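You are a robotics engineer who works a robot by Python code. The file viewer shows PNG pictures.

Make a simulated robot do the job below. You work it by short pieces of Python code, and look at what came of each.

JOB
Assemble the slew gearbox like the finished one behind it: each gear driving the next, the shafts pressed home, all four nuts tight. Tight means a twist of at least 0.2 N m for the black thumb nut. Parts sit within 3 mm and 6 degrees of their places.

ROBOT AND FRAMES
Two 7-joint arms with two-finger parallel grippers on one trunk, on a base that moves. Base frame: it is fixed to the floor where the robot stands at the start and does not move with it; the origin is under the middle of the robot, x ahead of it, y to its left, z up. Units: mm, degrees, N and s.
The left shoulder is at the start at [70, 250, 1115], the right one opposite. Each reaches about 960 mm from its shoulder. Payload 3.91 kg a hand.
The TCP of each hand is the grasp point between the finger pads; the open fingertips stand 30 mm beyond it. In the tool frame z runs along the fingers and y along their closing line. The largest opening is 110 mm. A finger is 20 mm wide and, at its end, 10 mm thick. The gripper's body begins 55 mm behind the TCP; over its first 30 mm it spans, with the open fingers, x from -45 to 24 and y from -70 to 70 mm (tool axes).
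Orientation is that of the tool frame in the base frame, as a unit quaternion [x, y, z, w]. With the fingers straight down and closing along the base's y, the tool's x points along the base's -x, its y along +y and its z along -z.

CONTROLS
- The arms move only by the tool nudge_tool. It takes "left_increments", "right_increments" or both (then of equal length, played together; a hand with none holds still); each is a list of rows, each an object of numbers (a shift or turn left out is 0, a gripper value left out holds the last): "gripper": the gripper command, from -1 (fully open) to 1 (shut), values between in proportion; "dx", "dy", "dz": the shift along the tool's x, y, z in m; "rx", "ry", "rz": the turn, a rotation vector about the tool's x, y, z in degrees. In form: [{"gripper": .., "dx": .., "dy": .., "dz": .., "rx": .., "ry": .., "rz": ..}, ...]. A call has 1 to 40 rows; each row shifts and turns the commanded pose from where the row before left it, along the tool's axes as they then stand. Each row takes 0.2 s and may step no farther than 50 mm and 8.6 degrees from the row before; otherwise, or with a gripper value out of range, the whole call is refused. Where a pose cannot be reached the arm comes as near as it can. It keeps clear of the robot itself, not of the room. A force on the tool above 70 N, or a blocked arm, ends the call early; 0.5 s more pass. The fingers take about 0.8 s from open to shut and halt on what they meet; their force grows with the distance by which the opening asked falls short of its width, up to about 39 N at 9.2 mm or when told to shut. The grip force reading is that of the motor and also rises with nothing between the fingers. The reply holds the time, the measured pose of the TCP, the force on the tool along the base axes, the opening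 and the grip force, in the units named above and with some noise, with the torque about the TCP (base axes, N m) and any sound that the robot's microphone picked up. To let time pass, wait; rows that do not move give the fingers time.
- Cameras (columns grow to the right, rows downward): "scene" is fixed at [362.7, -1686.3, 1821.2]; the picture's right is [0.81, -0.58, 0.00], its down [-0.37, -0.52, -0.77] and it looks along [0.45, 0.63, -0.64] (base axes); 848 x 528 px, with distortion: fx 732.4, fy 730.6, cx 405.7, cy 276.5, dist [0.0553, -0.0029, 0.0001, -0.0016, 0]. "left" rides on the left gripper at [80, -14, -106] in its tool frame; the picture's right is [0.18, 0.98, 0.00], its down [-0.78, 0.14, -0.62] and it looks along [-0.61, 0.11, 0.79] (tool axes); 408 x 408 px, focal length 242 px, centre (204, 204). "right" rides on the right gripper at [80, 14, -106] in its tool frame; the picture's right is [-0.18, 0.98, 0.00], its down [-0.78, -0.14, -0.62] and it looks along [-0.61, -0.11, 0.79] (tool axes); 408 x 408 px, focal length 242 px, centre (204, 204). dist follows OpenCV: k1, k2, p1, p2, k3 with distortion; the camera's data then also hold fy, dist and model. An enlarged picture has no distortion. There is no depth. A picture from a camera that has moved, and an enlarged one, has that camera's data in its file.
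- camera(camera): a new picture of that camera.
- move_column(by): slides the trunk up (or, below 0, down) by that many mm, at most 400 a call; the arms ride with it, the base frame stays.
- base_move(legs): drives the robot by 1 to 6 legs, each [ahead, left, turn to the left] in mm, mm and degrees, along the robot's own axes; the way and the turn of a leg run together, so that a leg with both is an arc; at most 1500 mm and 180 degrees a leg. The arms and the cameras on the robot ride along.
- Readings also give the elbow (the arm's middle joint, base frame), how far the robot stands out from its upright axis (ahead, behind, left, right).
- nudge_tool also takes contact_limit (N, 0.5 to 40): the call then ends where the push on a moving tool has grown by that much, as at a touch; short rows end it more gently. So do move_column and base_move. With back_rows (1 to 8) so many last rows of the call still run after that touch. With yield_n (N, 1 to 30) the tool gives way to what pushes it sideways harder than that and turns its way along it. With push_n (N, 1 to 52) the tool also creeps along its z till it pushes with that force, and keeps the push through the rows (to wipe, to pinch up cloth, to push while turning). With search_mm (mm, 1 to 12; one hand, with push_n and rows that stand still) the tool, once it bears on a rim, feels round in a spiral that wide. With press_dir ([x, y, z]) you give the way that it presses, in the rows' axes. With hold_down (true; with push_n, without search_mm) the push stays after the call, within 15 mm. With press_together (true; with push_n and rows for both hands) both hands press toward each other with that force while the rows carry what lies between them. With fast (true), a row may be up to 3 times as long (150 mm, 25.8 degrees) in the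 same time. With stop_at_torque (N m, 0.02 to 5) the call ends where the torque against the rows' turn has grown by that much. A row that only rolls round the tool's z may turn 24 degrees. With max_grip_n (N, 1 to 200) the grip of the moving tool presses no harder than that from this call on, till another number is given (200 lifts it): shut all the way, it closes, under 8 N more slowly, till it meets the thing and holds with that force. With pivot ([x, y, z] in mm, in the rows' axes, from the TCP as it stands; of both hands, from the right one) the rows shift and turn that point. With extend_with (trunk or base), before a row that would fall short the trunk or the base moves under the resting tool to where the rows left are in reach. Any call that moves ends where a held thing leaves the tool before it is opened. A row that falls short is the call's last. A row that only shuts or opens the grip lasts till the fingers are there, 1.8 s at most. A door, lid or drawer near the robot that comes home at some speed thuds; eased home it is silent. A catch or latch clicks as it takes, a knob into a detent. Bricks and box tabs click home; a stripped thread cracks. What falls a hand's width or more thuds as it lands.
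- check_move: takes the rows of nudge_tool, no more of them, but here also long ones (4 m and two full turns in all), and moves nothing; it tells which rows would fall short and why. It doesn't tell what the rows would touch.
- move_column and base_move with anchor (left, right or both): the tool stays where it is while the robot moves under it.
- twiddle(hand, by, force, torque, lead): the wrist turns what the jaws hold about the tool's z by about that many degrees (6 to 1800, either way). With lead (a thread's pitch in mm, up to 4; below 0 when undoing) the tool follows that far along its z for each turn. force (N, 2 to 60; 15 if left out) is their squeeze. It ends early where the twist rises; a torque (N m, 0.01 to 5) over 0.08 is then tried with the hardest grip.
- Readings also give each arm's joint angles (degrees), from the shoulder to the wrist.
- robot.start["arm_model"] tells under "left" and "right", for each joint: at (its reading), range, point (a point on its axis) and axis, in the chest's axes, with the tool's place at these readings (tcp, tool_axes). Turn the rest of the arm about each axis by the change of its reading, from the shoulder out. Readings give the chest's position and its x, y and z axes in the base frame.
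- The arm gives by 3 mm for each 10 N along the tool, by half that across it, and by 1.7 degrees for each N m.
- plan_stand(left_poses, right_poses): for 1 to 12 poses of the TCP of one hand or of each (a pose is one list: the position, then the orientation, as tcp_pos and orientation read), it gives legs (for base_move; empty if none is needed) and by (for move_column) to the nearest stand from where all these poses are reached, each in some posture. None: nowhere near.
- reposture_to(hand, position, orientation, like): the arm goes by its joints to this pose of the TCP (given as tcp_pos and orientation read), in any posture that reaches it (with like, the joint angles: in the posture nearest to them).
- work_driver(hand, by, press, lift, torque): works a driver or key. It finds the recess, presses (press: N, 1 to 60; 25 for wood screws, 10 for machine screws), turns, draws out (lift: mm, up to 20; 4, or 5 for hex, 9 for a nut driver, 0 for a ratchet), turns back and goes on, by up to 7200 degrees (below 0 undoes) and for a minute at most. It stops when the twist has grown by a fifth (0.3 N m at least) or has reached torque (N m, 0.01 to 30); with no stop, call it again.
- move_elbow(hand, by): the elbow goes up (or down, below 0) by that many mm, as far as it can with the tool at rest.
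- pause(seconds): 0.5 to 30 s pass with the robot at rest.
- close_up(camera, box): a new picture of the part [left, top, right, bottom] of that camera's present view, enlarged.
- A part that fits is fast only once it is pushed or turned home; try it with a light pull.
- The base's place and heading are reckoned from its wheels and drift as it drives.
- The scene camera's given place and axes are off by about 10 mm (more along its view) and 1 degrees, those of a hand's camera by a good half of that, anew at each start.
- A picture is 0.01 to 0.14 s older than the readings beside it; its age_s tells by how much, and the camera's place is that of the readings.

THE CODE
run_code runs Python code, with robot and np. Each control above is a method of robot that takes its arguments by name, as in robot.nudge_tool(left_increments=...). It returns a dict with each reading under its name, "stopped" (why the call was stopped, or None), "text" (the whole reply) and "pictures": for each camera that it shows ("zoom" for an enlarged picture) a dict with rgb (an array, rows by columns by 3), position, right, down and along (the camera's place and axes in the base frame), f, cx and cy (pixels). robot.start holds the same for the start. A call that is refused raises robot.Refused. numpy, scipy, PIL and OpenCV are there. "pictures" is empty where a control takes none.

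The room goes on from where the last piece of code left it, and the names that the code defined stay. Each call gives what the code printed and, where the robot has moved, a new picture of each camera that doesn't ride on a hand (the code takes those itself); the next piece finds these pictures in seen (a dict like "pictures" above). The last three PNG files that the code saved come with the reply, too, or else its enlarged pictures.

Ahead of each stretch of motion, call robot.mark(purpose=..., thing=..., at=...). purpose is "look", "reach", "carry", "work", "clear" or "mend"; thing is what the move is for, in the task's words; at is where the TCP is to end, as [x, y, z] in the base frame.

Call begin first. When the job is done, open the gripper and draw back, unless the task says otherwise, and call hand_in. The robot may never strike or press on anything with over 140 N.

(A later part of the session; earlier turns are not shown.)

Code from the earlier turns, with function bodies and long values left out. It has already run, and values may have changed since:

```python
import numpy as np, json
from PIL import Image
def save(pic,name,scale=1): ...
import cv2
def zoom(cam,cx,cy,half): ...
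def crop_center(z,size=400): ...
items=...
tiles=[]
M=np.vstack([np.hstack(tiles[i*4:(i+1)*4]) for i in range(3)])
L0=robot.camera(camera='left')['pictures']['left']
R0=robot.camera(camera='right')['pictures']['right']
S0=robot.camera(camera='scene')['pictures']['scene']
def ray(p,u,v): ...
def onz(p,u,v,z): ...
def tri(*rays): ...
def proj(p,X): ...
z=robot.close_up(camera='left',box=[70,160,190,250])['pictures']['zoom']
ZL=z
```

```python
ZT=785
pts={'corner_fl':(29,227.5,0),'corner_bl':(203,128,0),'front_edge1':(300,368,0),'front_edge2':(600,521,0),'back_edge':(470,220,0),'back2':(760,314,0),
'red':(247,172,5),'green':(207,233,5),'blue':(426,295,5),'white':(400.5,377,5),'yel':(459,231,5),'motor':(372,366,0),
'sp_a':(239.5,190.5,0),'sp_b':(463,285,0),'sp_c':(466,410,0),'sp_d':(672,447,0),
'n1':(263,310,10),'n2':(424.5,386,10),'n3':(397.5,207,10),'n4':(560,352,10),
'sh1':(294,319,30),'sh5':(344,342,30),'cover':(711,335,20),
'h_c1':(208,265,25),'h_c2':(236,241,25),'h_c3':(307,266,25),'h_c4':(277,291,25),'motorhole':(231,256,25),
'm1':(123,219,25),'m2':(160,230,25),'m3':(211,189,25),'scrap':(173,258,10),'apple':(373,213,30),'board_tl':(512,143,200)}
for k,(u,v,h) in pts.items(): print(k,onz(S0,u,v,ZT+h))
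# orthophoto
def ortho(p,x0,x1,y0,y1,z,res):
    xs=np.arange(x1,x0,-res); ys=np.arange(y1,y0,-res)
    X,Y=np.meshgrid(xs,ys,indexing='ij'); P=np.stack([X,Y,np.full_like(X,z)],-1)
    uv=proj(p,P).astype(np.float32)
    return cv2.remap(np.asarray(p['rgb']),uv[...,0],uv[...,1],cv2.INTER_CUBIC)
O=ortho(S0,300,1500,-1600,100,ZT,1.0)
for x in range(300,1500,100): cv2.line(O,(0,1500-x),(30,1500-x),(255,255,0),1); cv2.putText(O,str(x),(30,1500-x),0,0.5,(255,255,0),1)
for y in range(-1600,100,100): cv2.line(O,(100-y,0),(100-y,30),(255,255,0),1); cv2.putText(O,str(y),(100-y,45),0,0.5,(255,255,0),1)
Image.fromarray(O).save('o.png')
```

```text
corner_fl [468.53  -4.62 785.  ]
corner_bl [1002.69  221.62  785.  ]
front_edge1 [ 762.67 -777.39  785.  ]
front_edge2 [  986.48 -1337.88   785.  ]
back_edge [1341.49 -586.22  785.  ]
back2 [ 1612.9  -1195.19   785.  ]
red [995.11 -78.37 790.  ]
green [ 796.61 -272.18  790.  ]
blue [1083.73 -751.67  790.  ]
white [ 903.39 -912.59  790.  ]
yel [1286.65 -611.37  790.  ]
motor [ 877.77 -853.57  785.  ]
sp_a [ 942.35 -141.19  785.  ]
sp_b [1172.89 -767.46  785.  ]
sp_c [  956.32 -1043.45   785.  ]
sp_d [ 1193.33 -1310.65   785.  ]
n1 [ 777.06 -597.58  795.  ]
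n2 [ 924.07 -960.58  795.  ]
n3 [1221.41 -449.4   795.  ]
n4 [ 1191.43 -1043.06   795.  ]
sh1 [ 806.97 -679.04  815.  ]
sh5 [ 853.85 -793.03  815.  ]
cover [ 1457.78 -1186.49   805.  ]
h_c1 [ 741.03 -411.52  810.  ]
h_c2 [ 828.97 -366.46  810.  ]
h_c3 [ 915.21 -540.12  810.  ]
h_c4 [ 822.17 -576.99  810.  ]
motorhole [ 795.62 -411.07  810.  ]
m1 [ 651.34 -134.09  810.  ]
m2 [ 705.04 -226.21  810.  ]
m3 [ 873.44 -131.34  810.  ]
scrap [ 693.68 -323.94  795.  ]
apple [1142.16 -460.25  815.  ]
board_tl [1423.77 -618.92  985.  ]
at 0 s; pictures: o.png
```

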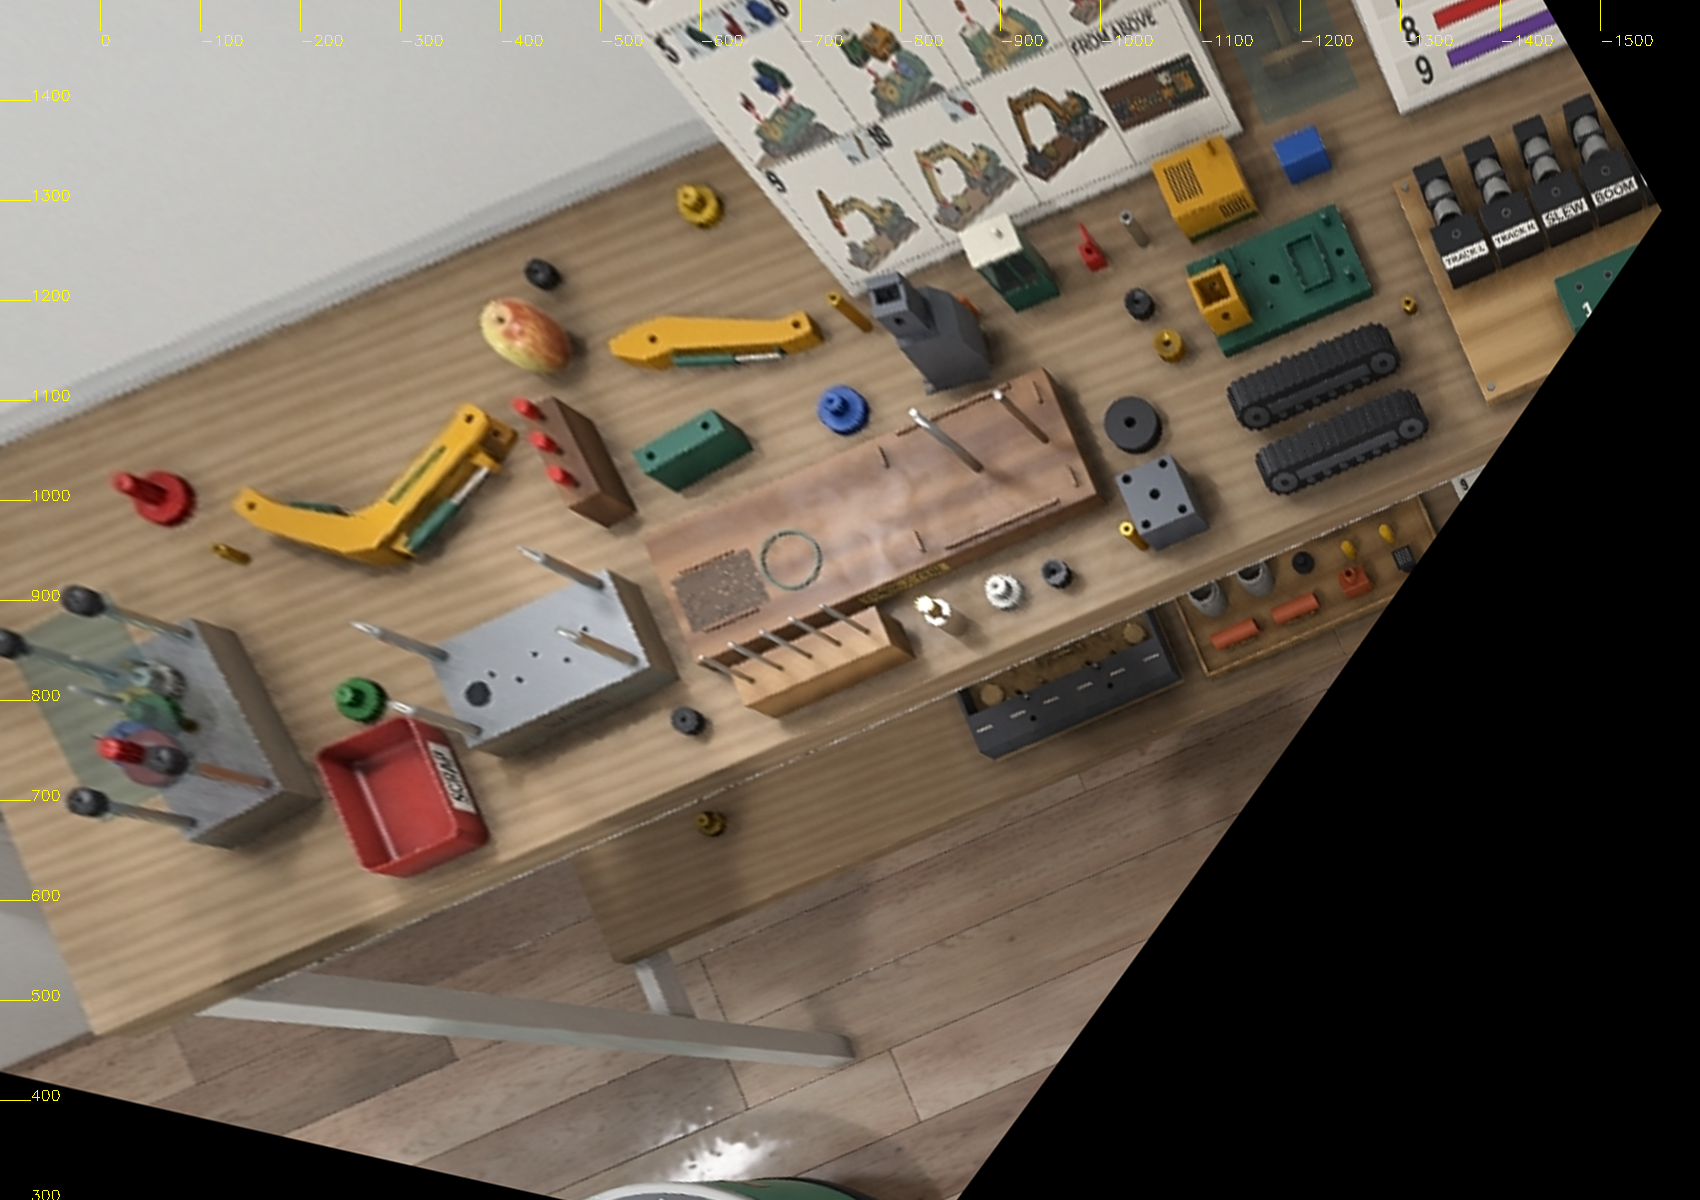

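```python
import time, pickle
t0=time.time()
def mosaic(cam,box,step,scale=6,size=None):
    tiles=[]
    l,t,r,b=box; w,h=step
    us=np.linspace(l,r-w,max(1,int(np.ceil((r-l-w)/(w*0.9)))+1)); vs=np.linspace(t,b-h,max(1,int(np.ceil((b-t-h)/(h*0.9)))+1))
    for v in vs:
        for u in us:
            tiles.append(robot.close_up(camera=cam,box=[int(u),int(v),int(u+w),int(v+h)])['pictures']['zoom'])
    return tiles
def stitch(tiles,F):
    ex=[]
    for z in tiles:
        H,W=z['rgb'].shape[:2]
        ex.append([(-z['cx'])/z['f'],(W-1-z['cx'])/z['f'],(-z['cy'])/z['f'],(H-1-z['cy'])/z['f']])
    ex=np.array(ex); x0,x1,y0,y1=ex[:,0].min(),ex[:,1].max(),ex[:,2].min(),ex[:,3].max()
    cx,cy=-x0*F,-y0*F; W,H=int((x1-x0)*F),int((y1-y0)*F)
    acc=np.zeros((H,W,3),np.float32); wt=np.zeros((H,W),np.float32)
    for z in tiles:
        s=F/z['f']; A=np.array([[s,0,cx-s*z['cx']],[0,s,cy-s*z['cy']]])
        h,w=z['rgb'].shape[:2]
        m=np.minimum(np.minimum(np.arange(w),np.arange(w)[::-1])[None,:],np.minimum(np.arange(h),np.arange(h)[::-1])[:,None]).astype(np.float32).clip(0,30)
        mw=cv2.warpAffine(m,A,(W,H)); acc+=cv2.warpAffine(np.asarray(z['rgb']).astype(np.float32),A,(W,H),flags=cv2.INTER_CUBIC,borderMode=cv2.BORDER_REPLICATE)*mw[...,None]; wt+=mw
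    img=(acc/np.maximum(wt,1e-3)[...,None]).clip(0,255).astype(np.uint8)
    z=tiles[0]
    return dict(rgb=img,position=np.array(z['position']),right=np.array(z['right']),down=np.array(z['down']),along=np.array(z['along']),f=F,cx=cx,cy=cy)
tiles=mosaic('scene',[10,110,800,528],(141,88))
print(len(tiles),time.time()-t0,tiles[0]['f'])
SM=stitch(tiles,4400.)
print(SM['rgb'].shape,SM['cx'],SM['cy'])
pickle.dump(SM,open('SM.pkl','wb'))
save(SM,'sm.png',0.35)
```

```text
42 46.45875334739685 4389.1
(2504, 4698, 3) 2349.2007346439013 999.7308946612238
at 0 s; pictures: sm.png
```

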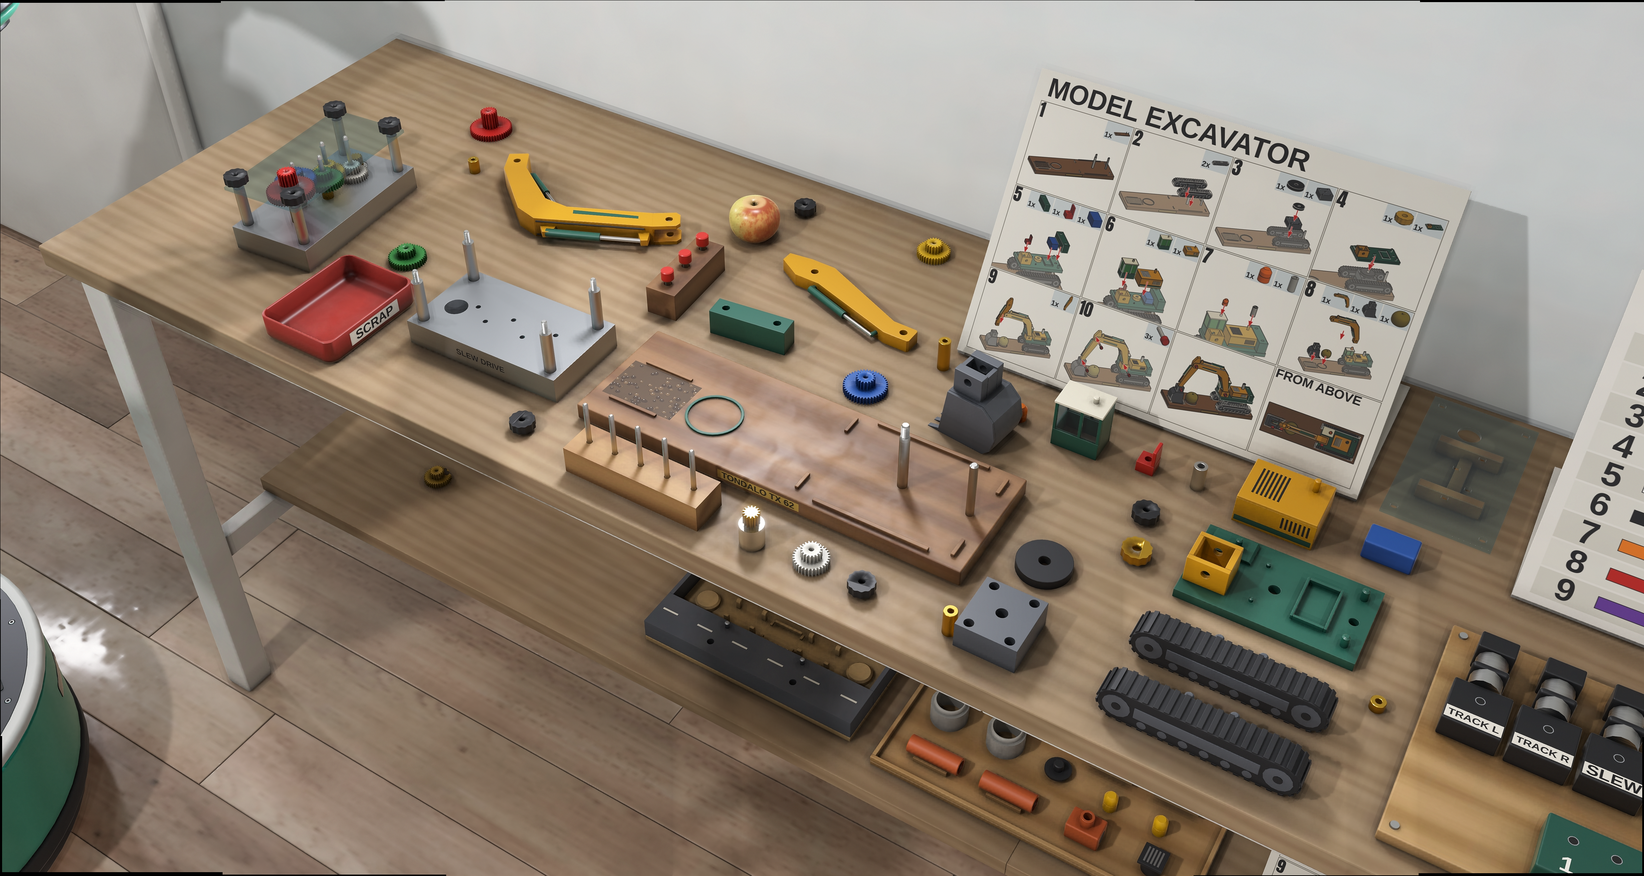

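```python
from scipy.ndimage import map_coordinates, gaussian_filter
from scipy.optimize import least_squares
from scipy.spatial.transform import Rotation as Rot
def view(p,box,name,scale=2,grid=50,marks=None,polys=None,gain=1.0):
    l,t,r,b=[int(x) for x in box]; l=max(l,0);t=max(t,0)
    a=np.asarray(p['rgb'])[t:b,l:r]
    a=cv2.resize(a,None,fx=scale,fy=scale,interpolation=cv2.INTER_CUBIC)
    if gain!=1: a=(255*(a/255.)**(1/gain)).astype(np.uint8)
    a=np.ascontiguousarray(a)
    T=lambda u,v:((u-l+0.5)*scale-0.5,(v-t+0.5)*scale-0.5)
    if grid:
        for u in range((l//grid+1)*grid,r,grid):
            x=int(round(T(u,0)[0])); cv2.line(a,(x,0),(x,8),(255,255,0),1); cv2.putText(a,str(u),(x-14,20),0,0.38,(255,255,0),1)
        for v in range((t//grid+1)*grid,b,grid):
            y=int(round(T(0,v)[1])); cv2.line(a,(0,y),(8,y),(255,255,0),1); cv2.putText(a,str(v),(10,y+4),0,0.38,(255,255,0),1)
    if marks is not None:
        for m in marks:
            x,y=T(m[0],m[1]); cv2.drawMarker(a,(int(round(x)),int(round(y))),(255,0,255),cv2.MARKER_CROSS,9,1)
    if polys is not None:
        for P in polys:
            Q=np.array([T(u,v) for u,v in P]); cv2.polylines(a,[(Q*16).astype(np.int32)],False,(0,255,255),1,cv2.LINE_AA,4)
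    if name: Image.fromarray(a).save(name)
    return a
view(SM,[1140,630,1790,1170],'a.png',2)
view(SM,[640,260,1220,790],'b.png',2)
view(SM,[3900,1100,4450,1620],'c.png',2,gain=1.5)
```

```text
at 0 s; pictures: a.png, b.png, c.png
```

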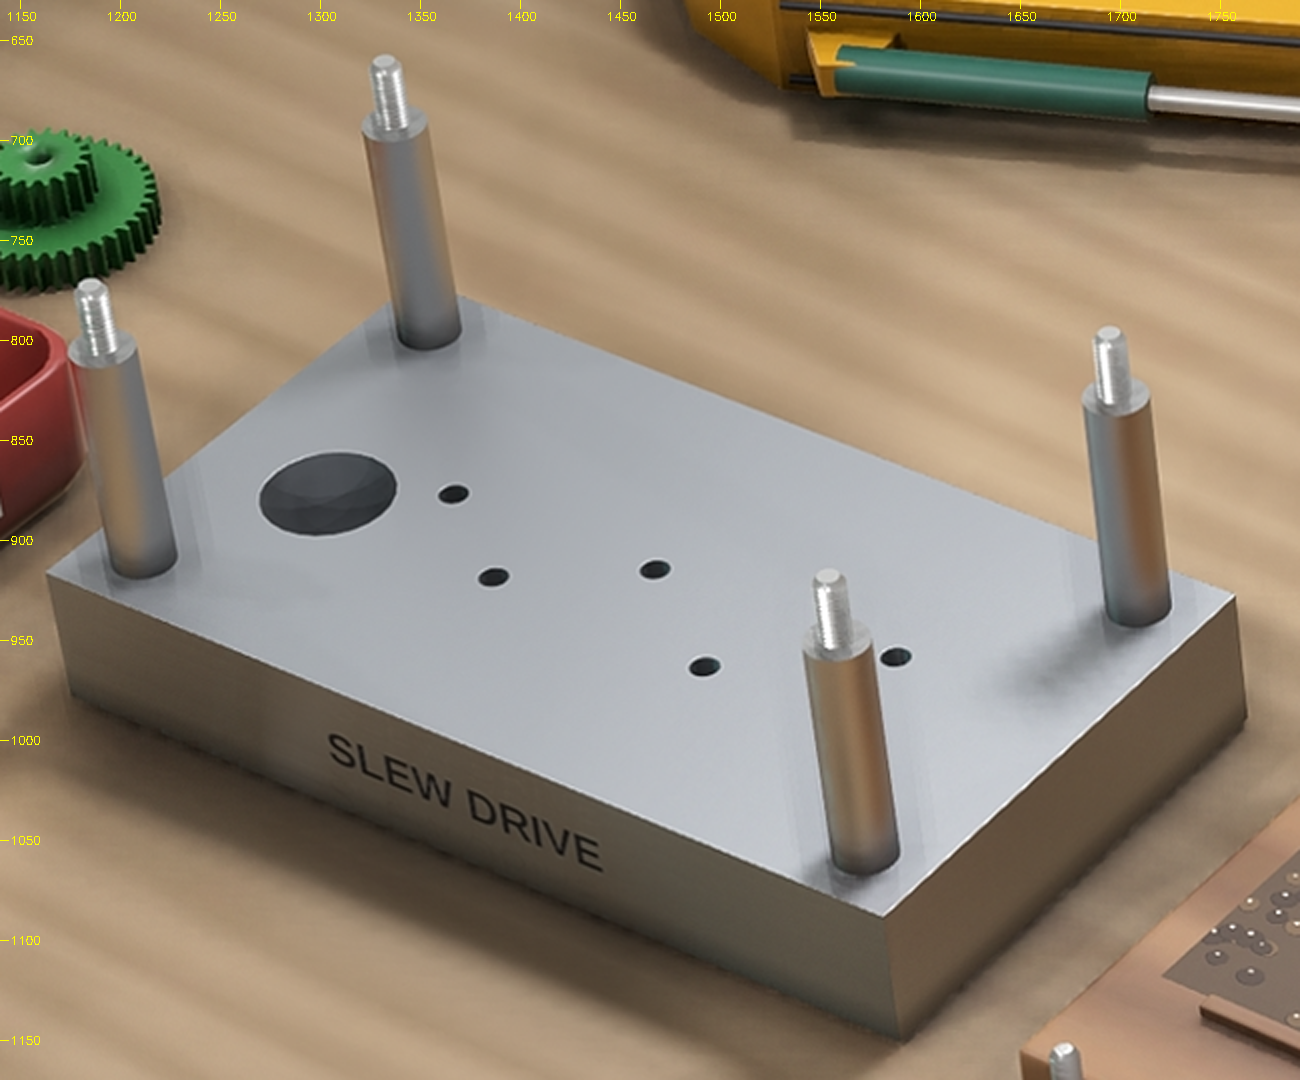

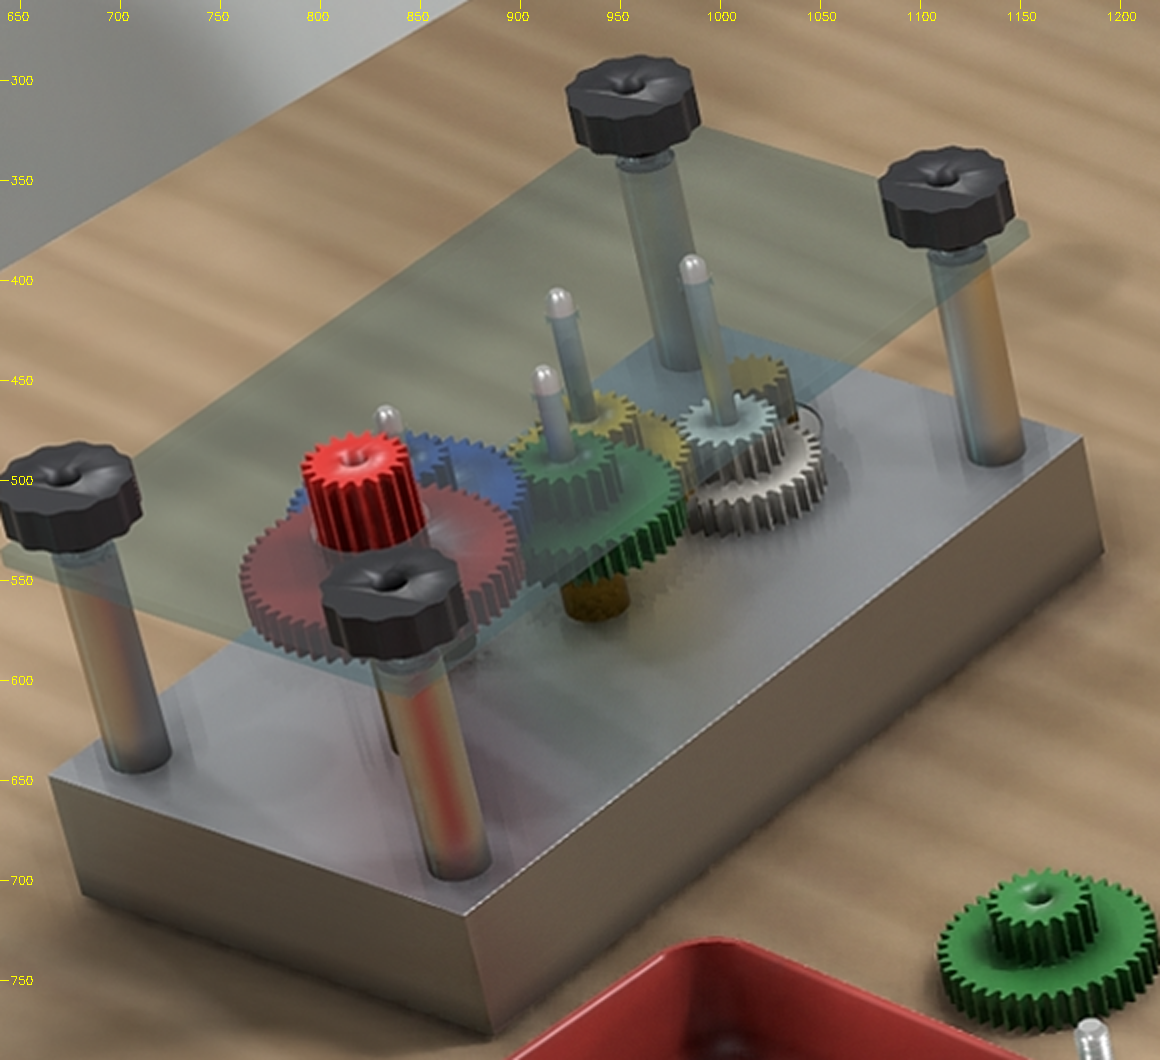

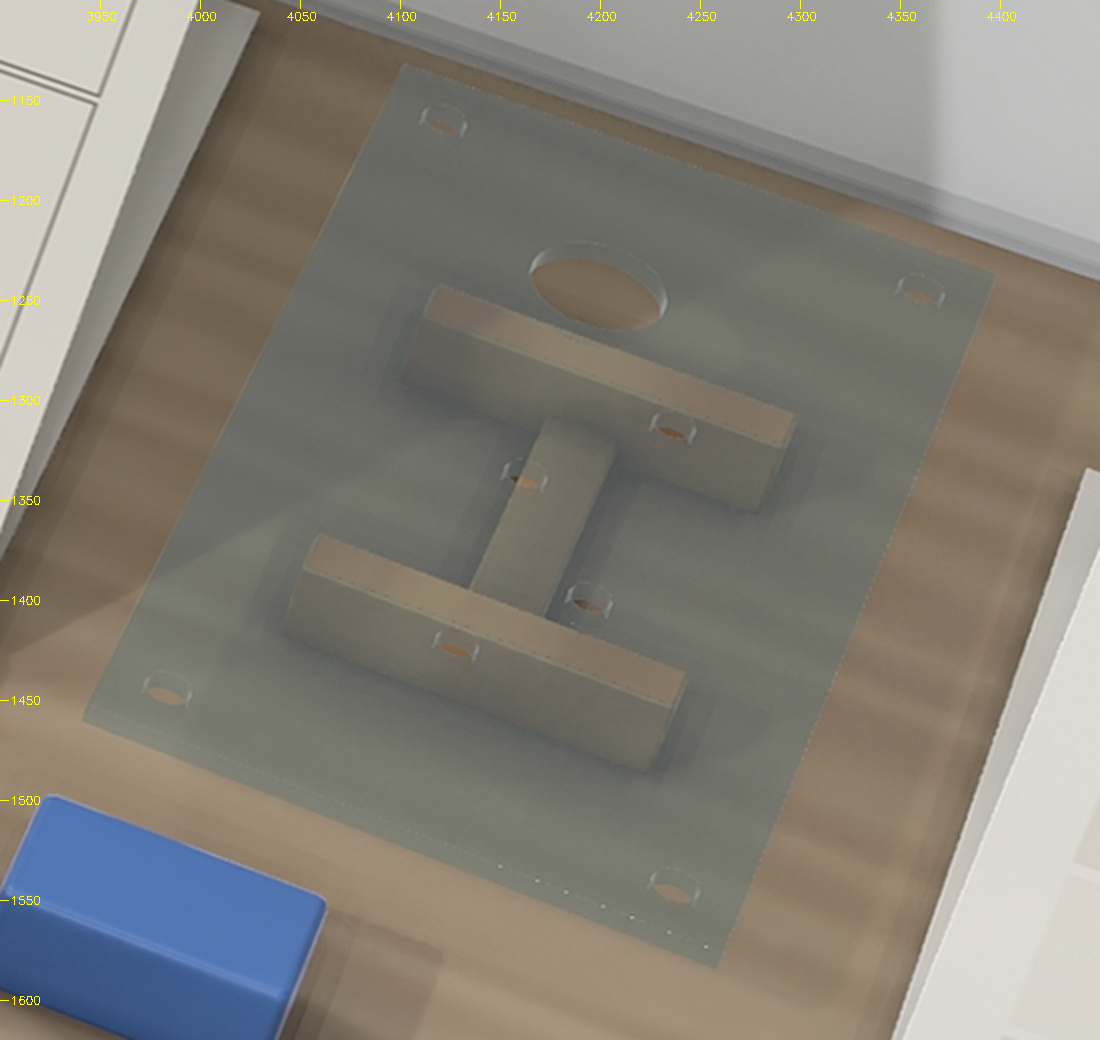

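```python
def edge_pts(p,a,b,w=8,n=60,sg=1.0):
    g=gaussian_filter(np.asarray(p['rgb']).astype(np.float32),(sg,sg,0)) if 'g' not in p else p['g']
    p['g']=g
    a=np.array(a,float);b=np.array(b,float); t=(b-a)/np.linalg.norm(b-a); nn=np.array([-t[1],t[0]])
    s=np.arange(-w,w+.01,0.25); out=[]
    for k in np.linspace(0,1,n):
        c=a+(b-a)*k; prof=0
        for dt in (-4,-2,0,2,4):
            P=c+dt*t+s[:,None]*nn
            prof=prof+np.stack([map_coordinates(g[...,ch],[P[:,1],P[:,0]],order=1) for ch in range(3)],1)
        gr=np.linalg.norm(np.gradient(prof,axis=0),axis=1); gr=gaussian_filter(gr,2); i=np.argmax(gr); out.append(c+s[i]*nn)
    out=np.array(out)
    keep=np.ones(len(out),bool)
    for it in range(6):
        m=out[keep].mean(0); U=np.linalg.svd(out[keep]-m)[2]; r=(out-m)@U[1]; keep=np.abs(r)<max(0.5,2*np.median(np.abs(r))*1.48)
    e=lambda q:m+U[0]*((q-m)@U[0])
    return e(a),e(b),r[keep].std(),keep.mean()
k=1/0.35
E={'front':edge_pts(SM,(100*k,283*k),(1230*k,833*k),w=14),
   'left':edge_pts(SM,(50*k,239*k),(390*k,43*k),w=14),
   'back':edge_pts(SM,(410*k,43*k),(1560*k,438*k),w=12)}
for n,e in E.items(): print(n,e)
A=[view(SM,[80,620,480,920],None,2,polys=[E[n][:2] for n in E]),view(SM,[1000,50,1400,350],None,2,polys=[E[n][:2] for n in E])]
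B=[view(SM,[3200,2150,3600,2450],None,2,polys=[E[n][:2] for n in E]),view(SM,[4150,1050,4550,1350],None,2,polys=[E[n][:2] for n in E])]
Image.fromarray(np.vstack([np.hstack(A),np.hstack(B)])).save('a.png')
```

```text
front (array([277.28, 826.21]), array([3516.72, 2374.92]), np.float64(0.8748116839097434), np.float64(0.8166666666666667))
left (array([142.93, 682.99]), array([1112.97,  120.58]), np.float64(0.13828648441498825), np.float64(0.9833333333333333))
back (array([1171.48,  122.72]), array([4459.89, 1243.36]), np.float64(0.17919761054564848), np.float64(0.65))
at 0 s; pictures: a.png
```

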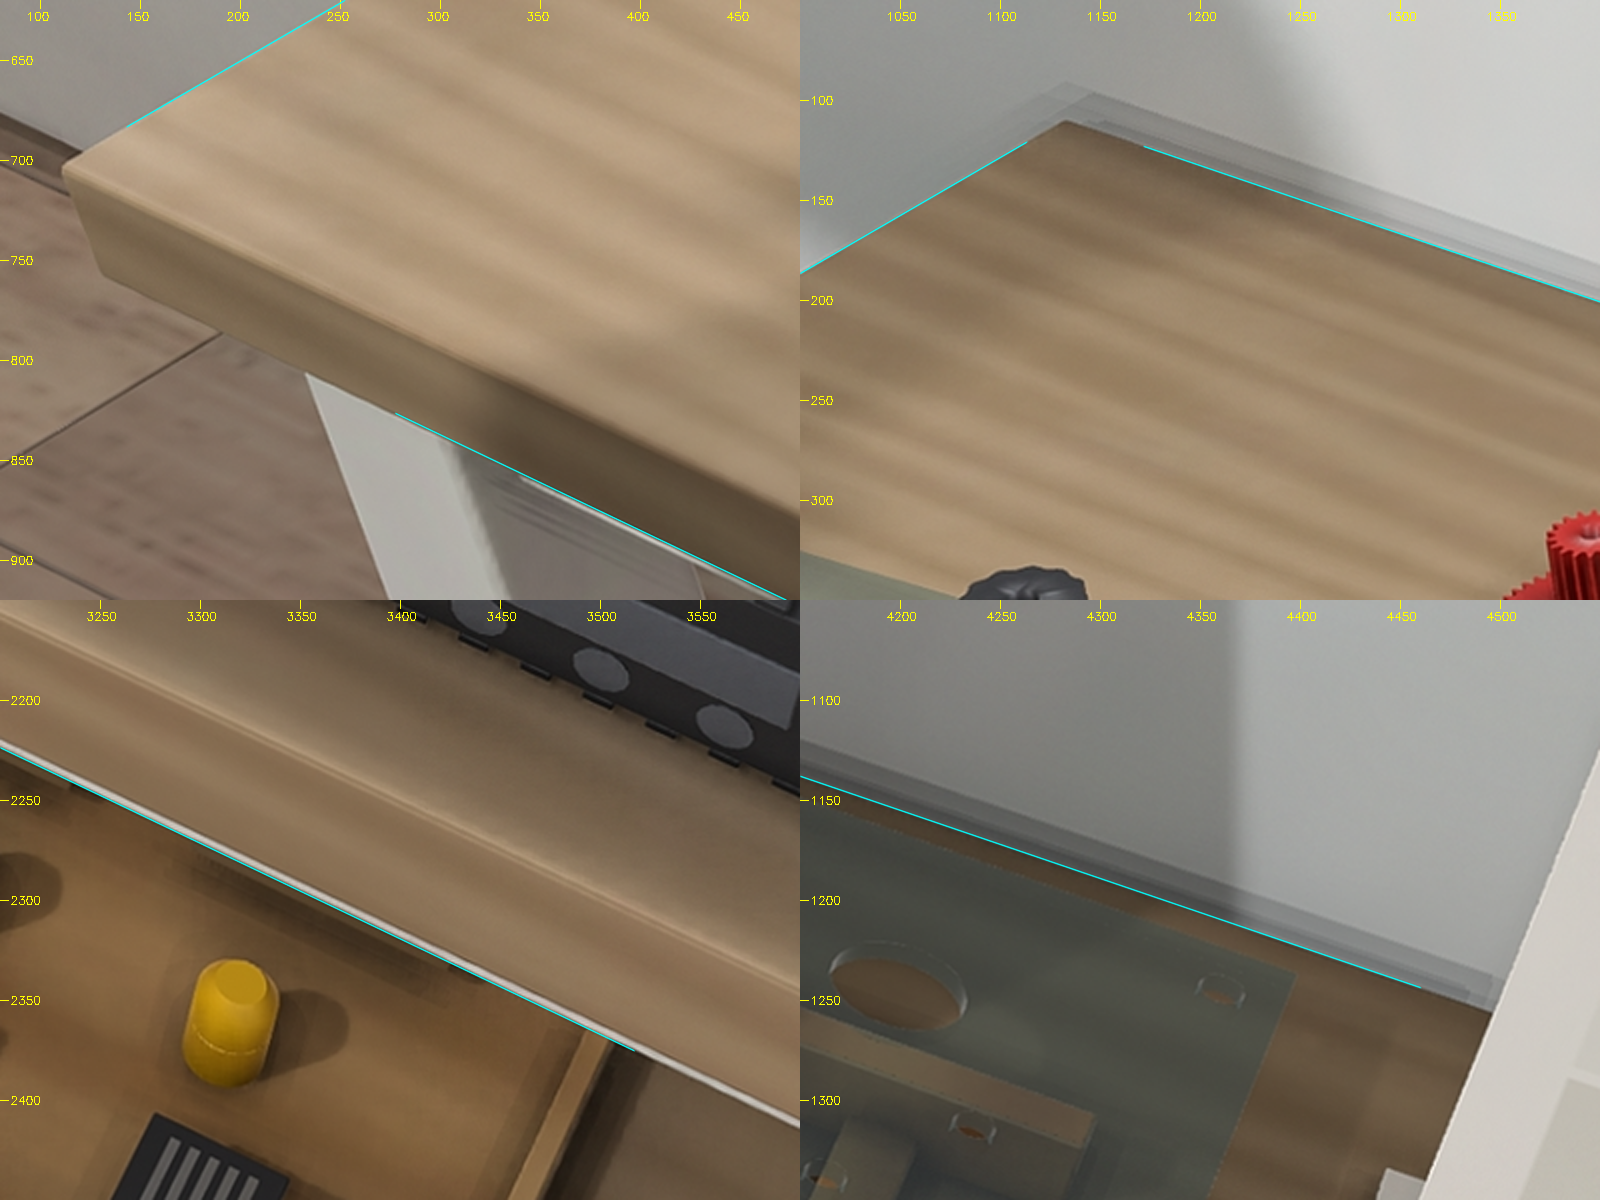

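```python
def px(box,s): return lambda x,y:np.array([(x+.5)/s-.5+box[0],(y+.5)/s-.5+box[1]])
a_=px([1140,630],2); b_=px([640,260],2); c_=px([3900,1100],2)
def recam(p,rv,dp=(0,0,0)):
    R=Rot.from_rotvec(rv).as_matrix(); q={k:v for k,v in p.items()}
    M=np.stack([p['right'],p['down'],p['along']],1); U,_,Vt=np.linalg.svd(M); M=R@(U@Vt)
    q['right'],q['down'],q['along']=M[:,0],M[:,1],M[:,2]; q['position']=np.array(p['position'])+np.array(dp); return q
def se2(x,y,th,P):
    P=np.atleast_2d(np.array(P,float)); c,s=np.cos(np.radians(th)),np.sin(np.radians(th))
    return np.stack([x+c*P[:,0]-s*P[:,1],y+s*P[:,0]+c*P[:,1],P[:,2]],1)
E['front']=edge_pts(SM,(520,942),(3500,2362),w=3)
print(E['front'])
names=['rx','ry','tth','hx','hy','hth','mx','my','mth','cx','cy','cth','cz','L','W','H','pl','pw','hp','hs','hn','hsh','hr','cl','cw']+[f'{n}{c}' for n in ['m0','h1','h2','h3','h4','h5'] for c in 'uv']
x0=dict(rx=0,ry=0,tth=22,hx=828,hy=-474,hth=-66,mx=765,my=-133,mth=-156,cx=1458,cy=-1186,cth=22,cz=25,L=92,W=52,H=28,pl=80,pw=40,hp=55,hs=68,hn=70,hsh=60,hr=70,cl=90,cw=50)
for n,(u,v) in zip(['m0','h1','h2','h3','h4','h5'],[(-60,0),(-40,10),(-20,-10),(5,10),(25,-10),(50,10)]): x0[n+'u']=u;x0[n+'v']=v
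def model_res(x,ZT=785):
    d=dict(zip(names,x)); cam=recam(SM,[d['rx'],d['ry'],0]); r=[]
    L,W,H,pl,pw=d['L'],d['W'],d['H'],d['pl'],d['pw']; zt=ZT+H
    hol={n:(d[n+'u'],d[n+'v']) for n in ['m0','h1','h2','h3','h4','h5']}
    def add(pose,P,uv,w=1): r.extend(w*(proj(cam,se2(*pose,P)[0])-uv))
    hp=(d['hx'],d['hy'],d['hth'])
    for P,uv in [((-L,-W,zt),(47,573)),((-L,-W,ZT),(71,693)),((L,-W,zt),(884,916)),((L,-W,ZT),(904,1041)),((L,W,zt),(1235,596)),((L,W,ZT),(1247,717))]: add(hp,P,a_(*uv))
    for (su,sv),t,pt in [((-1,-1),(91,286),(103,348)),((-1,1),(385,62),(395,123)),((1,1),(1109,333),(1117,396)),((1,-1),(828,576),(838,640))]:
        add(hp,(su*pl,sv*pw,zt+d['hs']),a_(*t)); add(hp,(su*pl,sv*pw,zt+d['hp']),a_(*pt))
    for n,uv in zip(hol,[(328,493),(453.5,494),(493.5,577),(655,569.5),(704.5,666.5),(896,657)]): add(hp,hol[n]+(zt,),a_(*uv),2)
    mp=(d['mx'],d['my'],d['mth'])
    for P,uv in [((L,-W,zt),(49,777)),((L,W,zt),(465,915)),((-L,W,zt),(1083,437)),((L,-W,ZT),(82,893)),((L,W,ZT),(494,1036)),((-L,W,ZT),(1104,552))]: add(mp,P,b_(*uv))
    for (su,sv),t in [((1,-1),(64,476)),((1,1),(392,578)),((-1,-1),(630,83)),((-1,1),(945,175))]: add(mp,(su*pl,sv*pw,zt+d['hn']),b_(*t),.5)
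    for n,uv in zip(['h1','h2','h3','h4'],[(692,259),(559,293),(544,370),(386,409)]): add(mp,hol[n]+(zt+d['hsh'],),b_(*uv),.5)
    add(mp,hol['h5']+(zt+d['hr'],),b_(354,458),.5)
    cp=(d['cx'],d['cy'],d['cth']); zc=ZT+d['cz']
    for (su,sv),t in [((1,1),(443,115)),((1,-1),(921,286)),((-1,1),(167,684)),((-1,-1),(675,880))]: add(cp,(su*pl,sv*pw,zc),c_(*t))
    for n,uv in zip(['h1','h2','h3','h4','h5'],[(455,643),(589,597),(524,470),(672,424),(598,278)]): add(cp,hol[n]+(zc,),c_(*uv))
    for P,uv in [((d['cl'],d['cw'],zc),(403,63)),((d['cl'],-d['cw'],zc),(997,274)),((-d['cl'],d['cw'],zc-3),(82,720)),((-d['cl'],-d['cw'],zc-3),(717,969))]: add(cp,P,c_(*uv))
    th=np.radians(d['tth']); av=np.array([np.cos(th),np.sin(th),0]); lv=np.array([-np.sin(th),np.cos(th),0])
    for n,v in (('front',av),('back',av),('left',lv)):
        r.append(4*((onz(cam,*E[n][0],ZT)-onz(cam,*E[n][1],ZT))@v))
    return np.array(r)
sol=least_squares(model_res,[x0[n] for n in names],loss='soft_l1',x_scale='jac')
D=dict(zip(names,sol.x)); print({k:round(float(v),3 if k in('rx','ry') else 2) for k,v in D.items()}); print(np.round(sol.fun,1))
SC=recam(SM,[D['rx'],D['ry'],0]); S0c=recam(S0,[D['rx'],D['ry'],0])
L0c=L0
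print('corner',tri(ray(L0,230.5,100),ray(SC,110,702)))
print('nut1',tri(ray(ZL,476/2,444/2),ray(SC,*b_(64,476))),'nut2',tri(ray(ZL,228/2,514/2),ray(SC,*b_(392,578))))
print('c1',tri(ray(ZL,533/2,272/2),ray(SC,*b_(49,777))),'c2',tri(ray(ZL,237/2,361/2),ray(SC,*b_(465,915))),'c1b',tri(ray(ZL,547/2,226/2),ray(SC,*b_(82,893))))
```

```text
(array([519.23, 943.61]), array([3498.87, 2364.36]), np.float64(1.1531545005260837), np.float64(1.0))
{'rx': -0.001, 'ry': -0.009, 'tth': 23.25, 'hx': 838.82, 'hy': -471.16, 'hth': -65.38, 'mx': 769.5, 'my': -133.39, 'mth': -151.75, 'cx': 1480.81, 'cy': -1182.3, 'cth': 22.17, 'cz': 20.67, 'L': 96.1, 'W': 52.44, 'H': 28.78, 'pl': 82.96, 'pw': 40.47, 'hp': 48.74, 'hs': 62.77, 'hn': 66.85, 'hsh': 56.66, 'hr': 67.48, 'cl': 94.21, 'cw': 50.44, 'm0u': -67.22, 'm0v': -7.89, 'h1u': -47.01, 'h1v': 3.67, 'h2u': -24.59, 'h2v': -12.04, 'h3u': -0.4, 'h3v': 4.74, 'h4u': 25.15, 'h4v': -13.14, 'h5u': 53.56, 'h5v': 6.5}
[-0.2 -0.2  0.5  0.5  0.2  0.3 -1.4 -0.6  0.4 -0.3  0.5 -0.2 -0.3 -0.1 -0.   0.2 -0.1 -0.   0.1  0.3  0.   0.1 -0.6 -0.1  0.2  0.1 -0.4 -0.2  0.   0.  -0.2
 -0.2 -0.1  0.   0.3 -0.1 -0.1 -0.1  0.3  0.4  0.2 -0.3 -0.6  0.6 -0.2 -0.3  0.7  0.8  0.  -0.4  0.3 -0.2 -0.1 -0.4 -0.7  0.3 -0.3  0.2 -0.7  0.2  0.3 -0.1
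 -0.  -0.2  0.1 -0.   0.3  0.2  0.2 -0.1  0.1  0.8  0.1  0.4 -0.1  1.3  0.3  1.7  0.3 -0.8 -0.1 -0.2  0.1  1.1  0.2 -0.3 -0.4  3.   0.1 -1.2 -0.2 -1.7 -0.5
 -1.2 -0.1 -1.7  0.3 -0.2 -0.1]
corner (array([460.87,  -9.59, 787.82]), [13.19, 13.19])
nut1 (array([ 668.19, -148.63,  880.28]), [9.45, 9.45]) nut2 (array([ 706.88, -221.31,  881.96]), [9.02, 9.02])
c1 (array([ 650.23, -144.54,  815.06]), [9.49, 9.49]) c2 (array([ 700.24, -238.52,  816.99]), [8.72, 8.72]) c1b (array([ 650.08, -144.9 ,  787.58]), [9.33, 9.33])
at 0 s; pictures: none, as the robot has not moved
```

```python
C={'motor':(752,527),'white':(811,558),'yel':(933,250),'green':(407,256),'blue':(865,385),'red':(490,124),
   'sp_a':(474,165),'sp_b':(944,353),'sp_c':(950,620),'sp_d':(1378,703),'n1':(522,422),'n2':(861,584),'n3':(805,207),'n4':(1145,513)}
BX={n:[int(u/0.35)-80,int(v/0.35)-80,int(u/0.35)+80,int(v/0.35)+80] for n,(u,v) in C.items()}
def sheet(ns,name,polys=None,cols=3):
    T=[view(SM,BX[n],None,3,grid=20,polys=None if polys is None else polys.get(n)) for n in ns]
    while len(T)%cols: T.append(np.zeros_like(T[0]))
    Image.fromarray(np.vstack([np.hstack(T[i:i+cols]) for i in range(0,len(T),cols)])).save(name)
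sheet(list(C)[:6],'a.png'); sheet(list(C)[6:],'b.png',cols=4)
view(SM,[1590,1120,2090,1520],'c.png',2.5,grid=20)
print(BX)
```

```text
{'motor': [2068, 1425, 2228, 1585], 'white': [2237, 1514, 2397, 1674], 'yel': [2585, 634, 2745, 794], 'green': [1082, 651, 1242, 811], 'blue': [2391, 1020, 2551, 1180], 'red': [1320, 274, 1480, 434], 'sp_a': [1274, 391, 1434, 551], 'sp_b': [2617, 928, 2777, 1088], 'sp_c': [2634, 1691, 2794, 1851], 'sp_d': [3857, 1928, 4017, 2088], 'n1': [1411, 1125, 1571, 1285], 'n2': [2380, 1588, 2540, 1748], 'n3': [2220, 511, 2380, 671], 'n4': [3191, 1385, 3351, 1545]}
at 0 s; pictures: a.png, b.png, c.png
```

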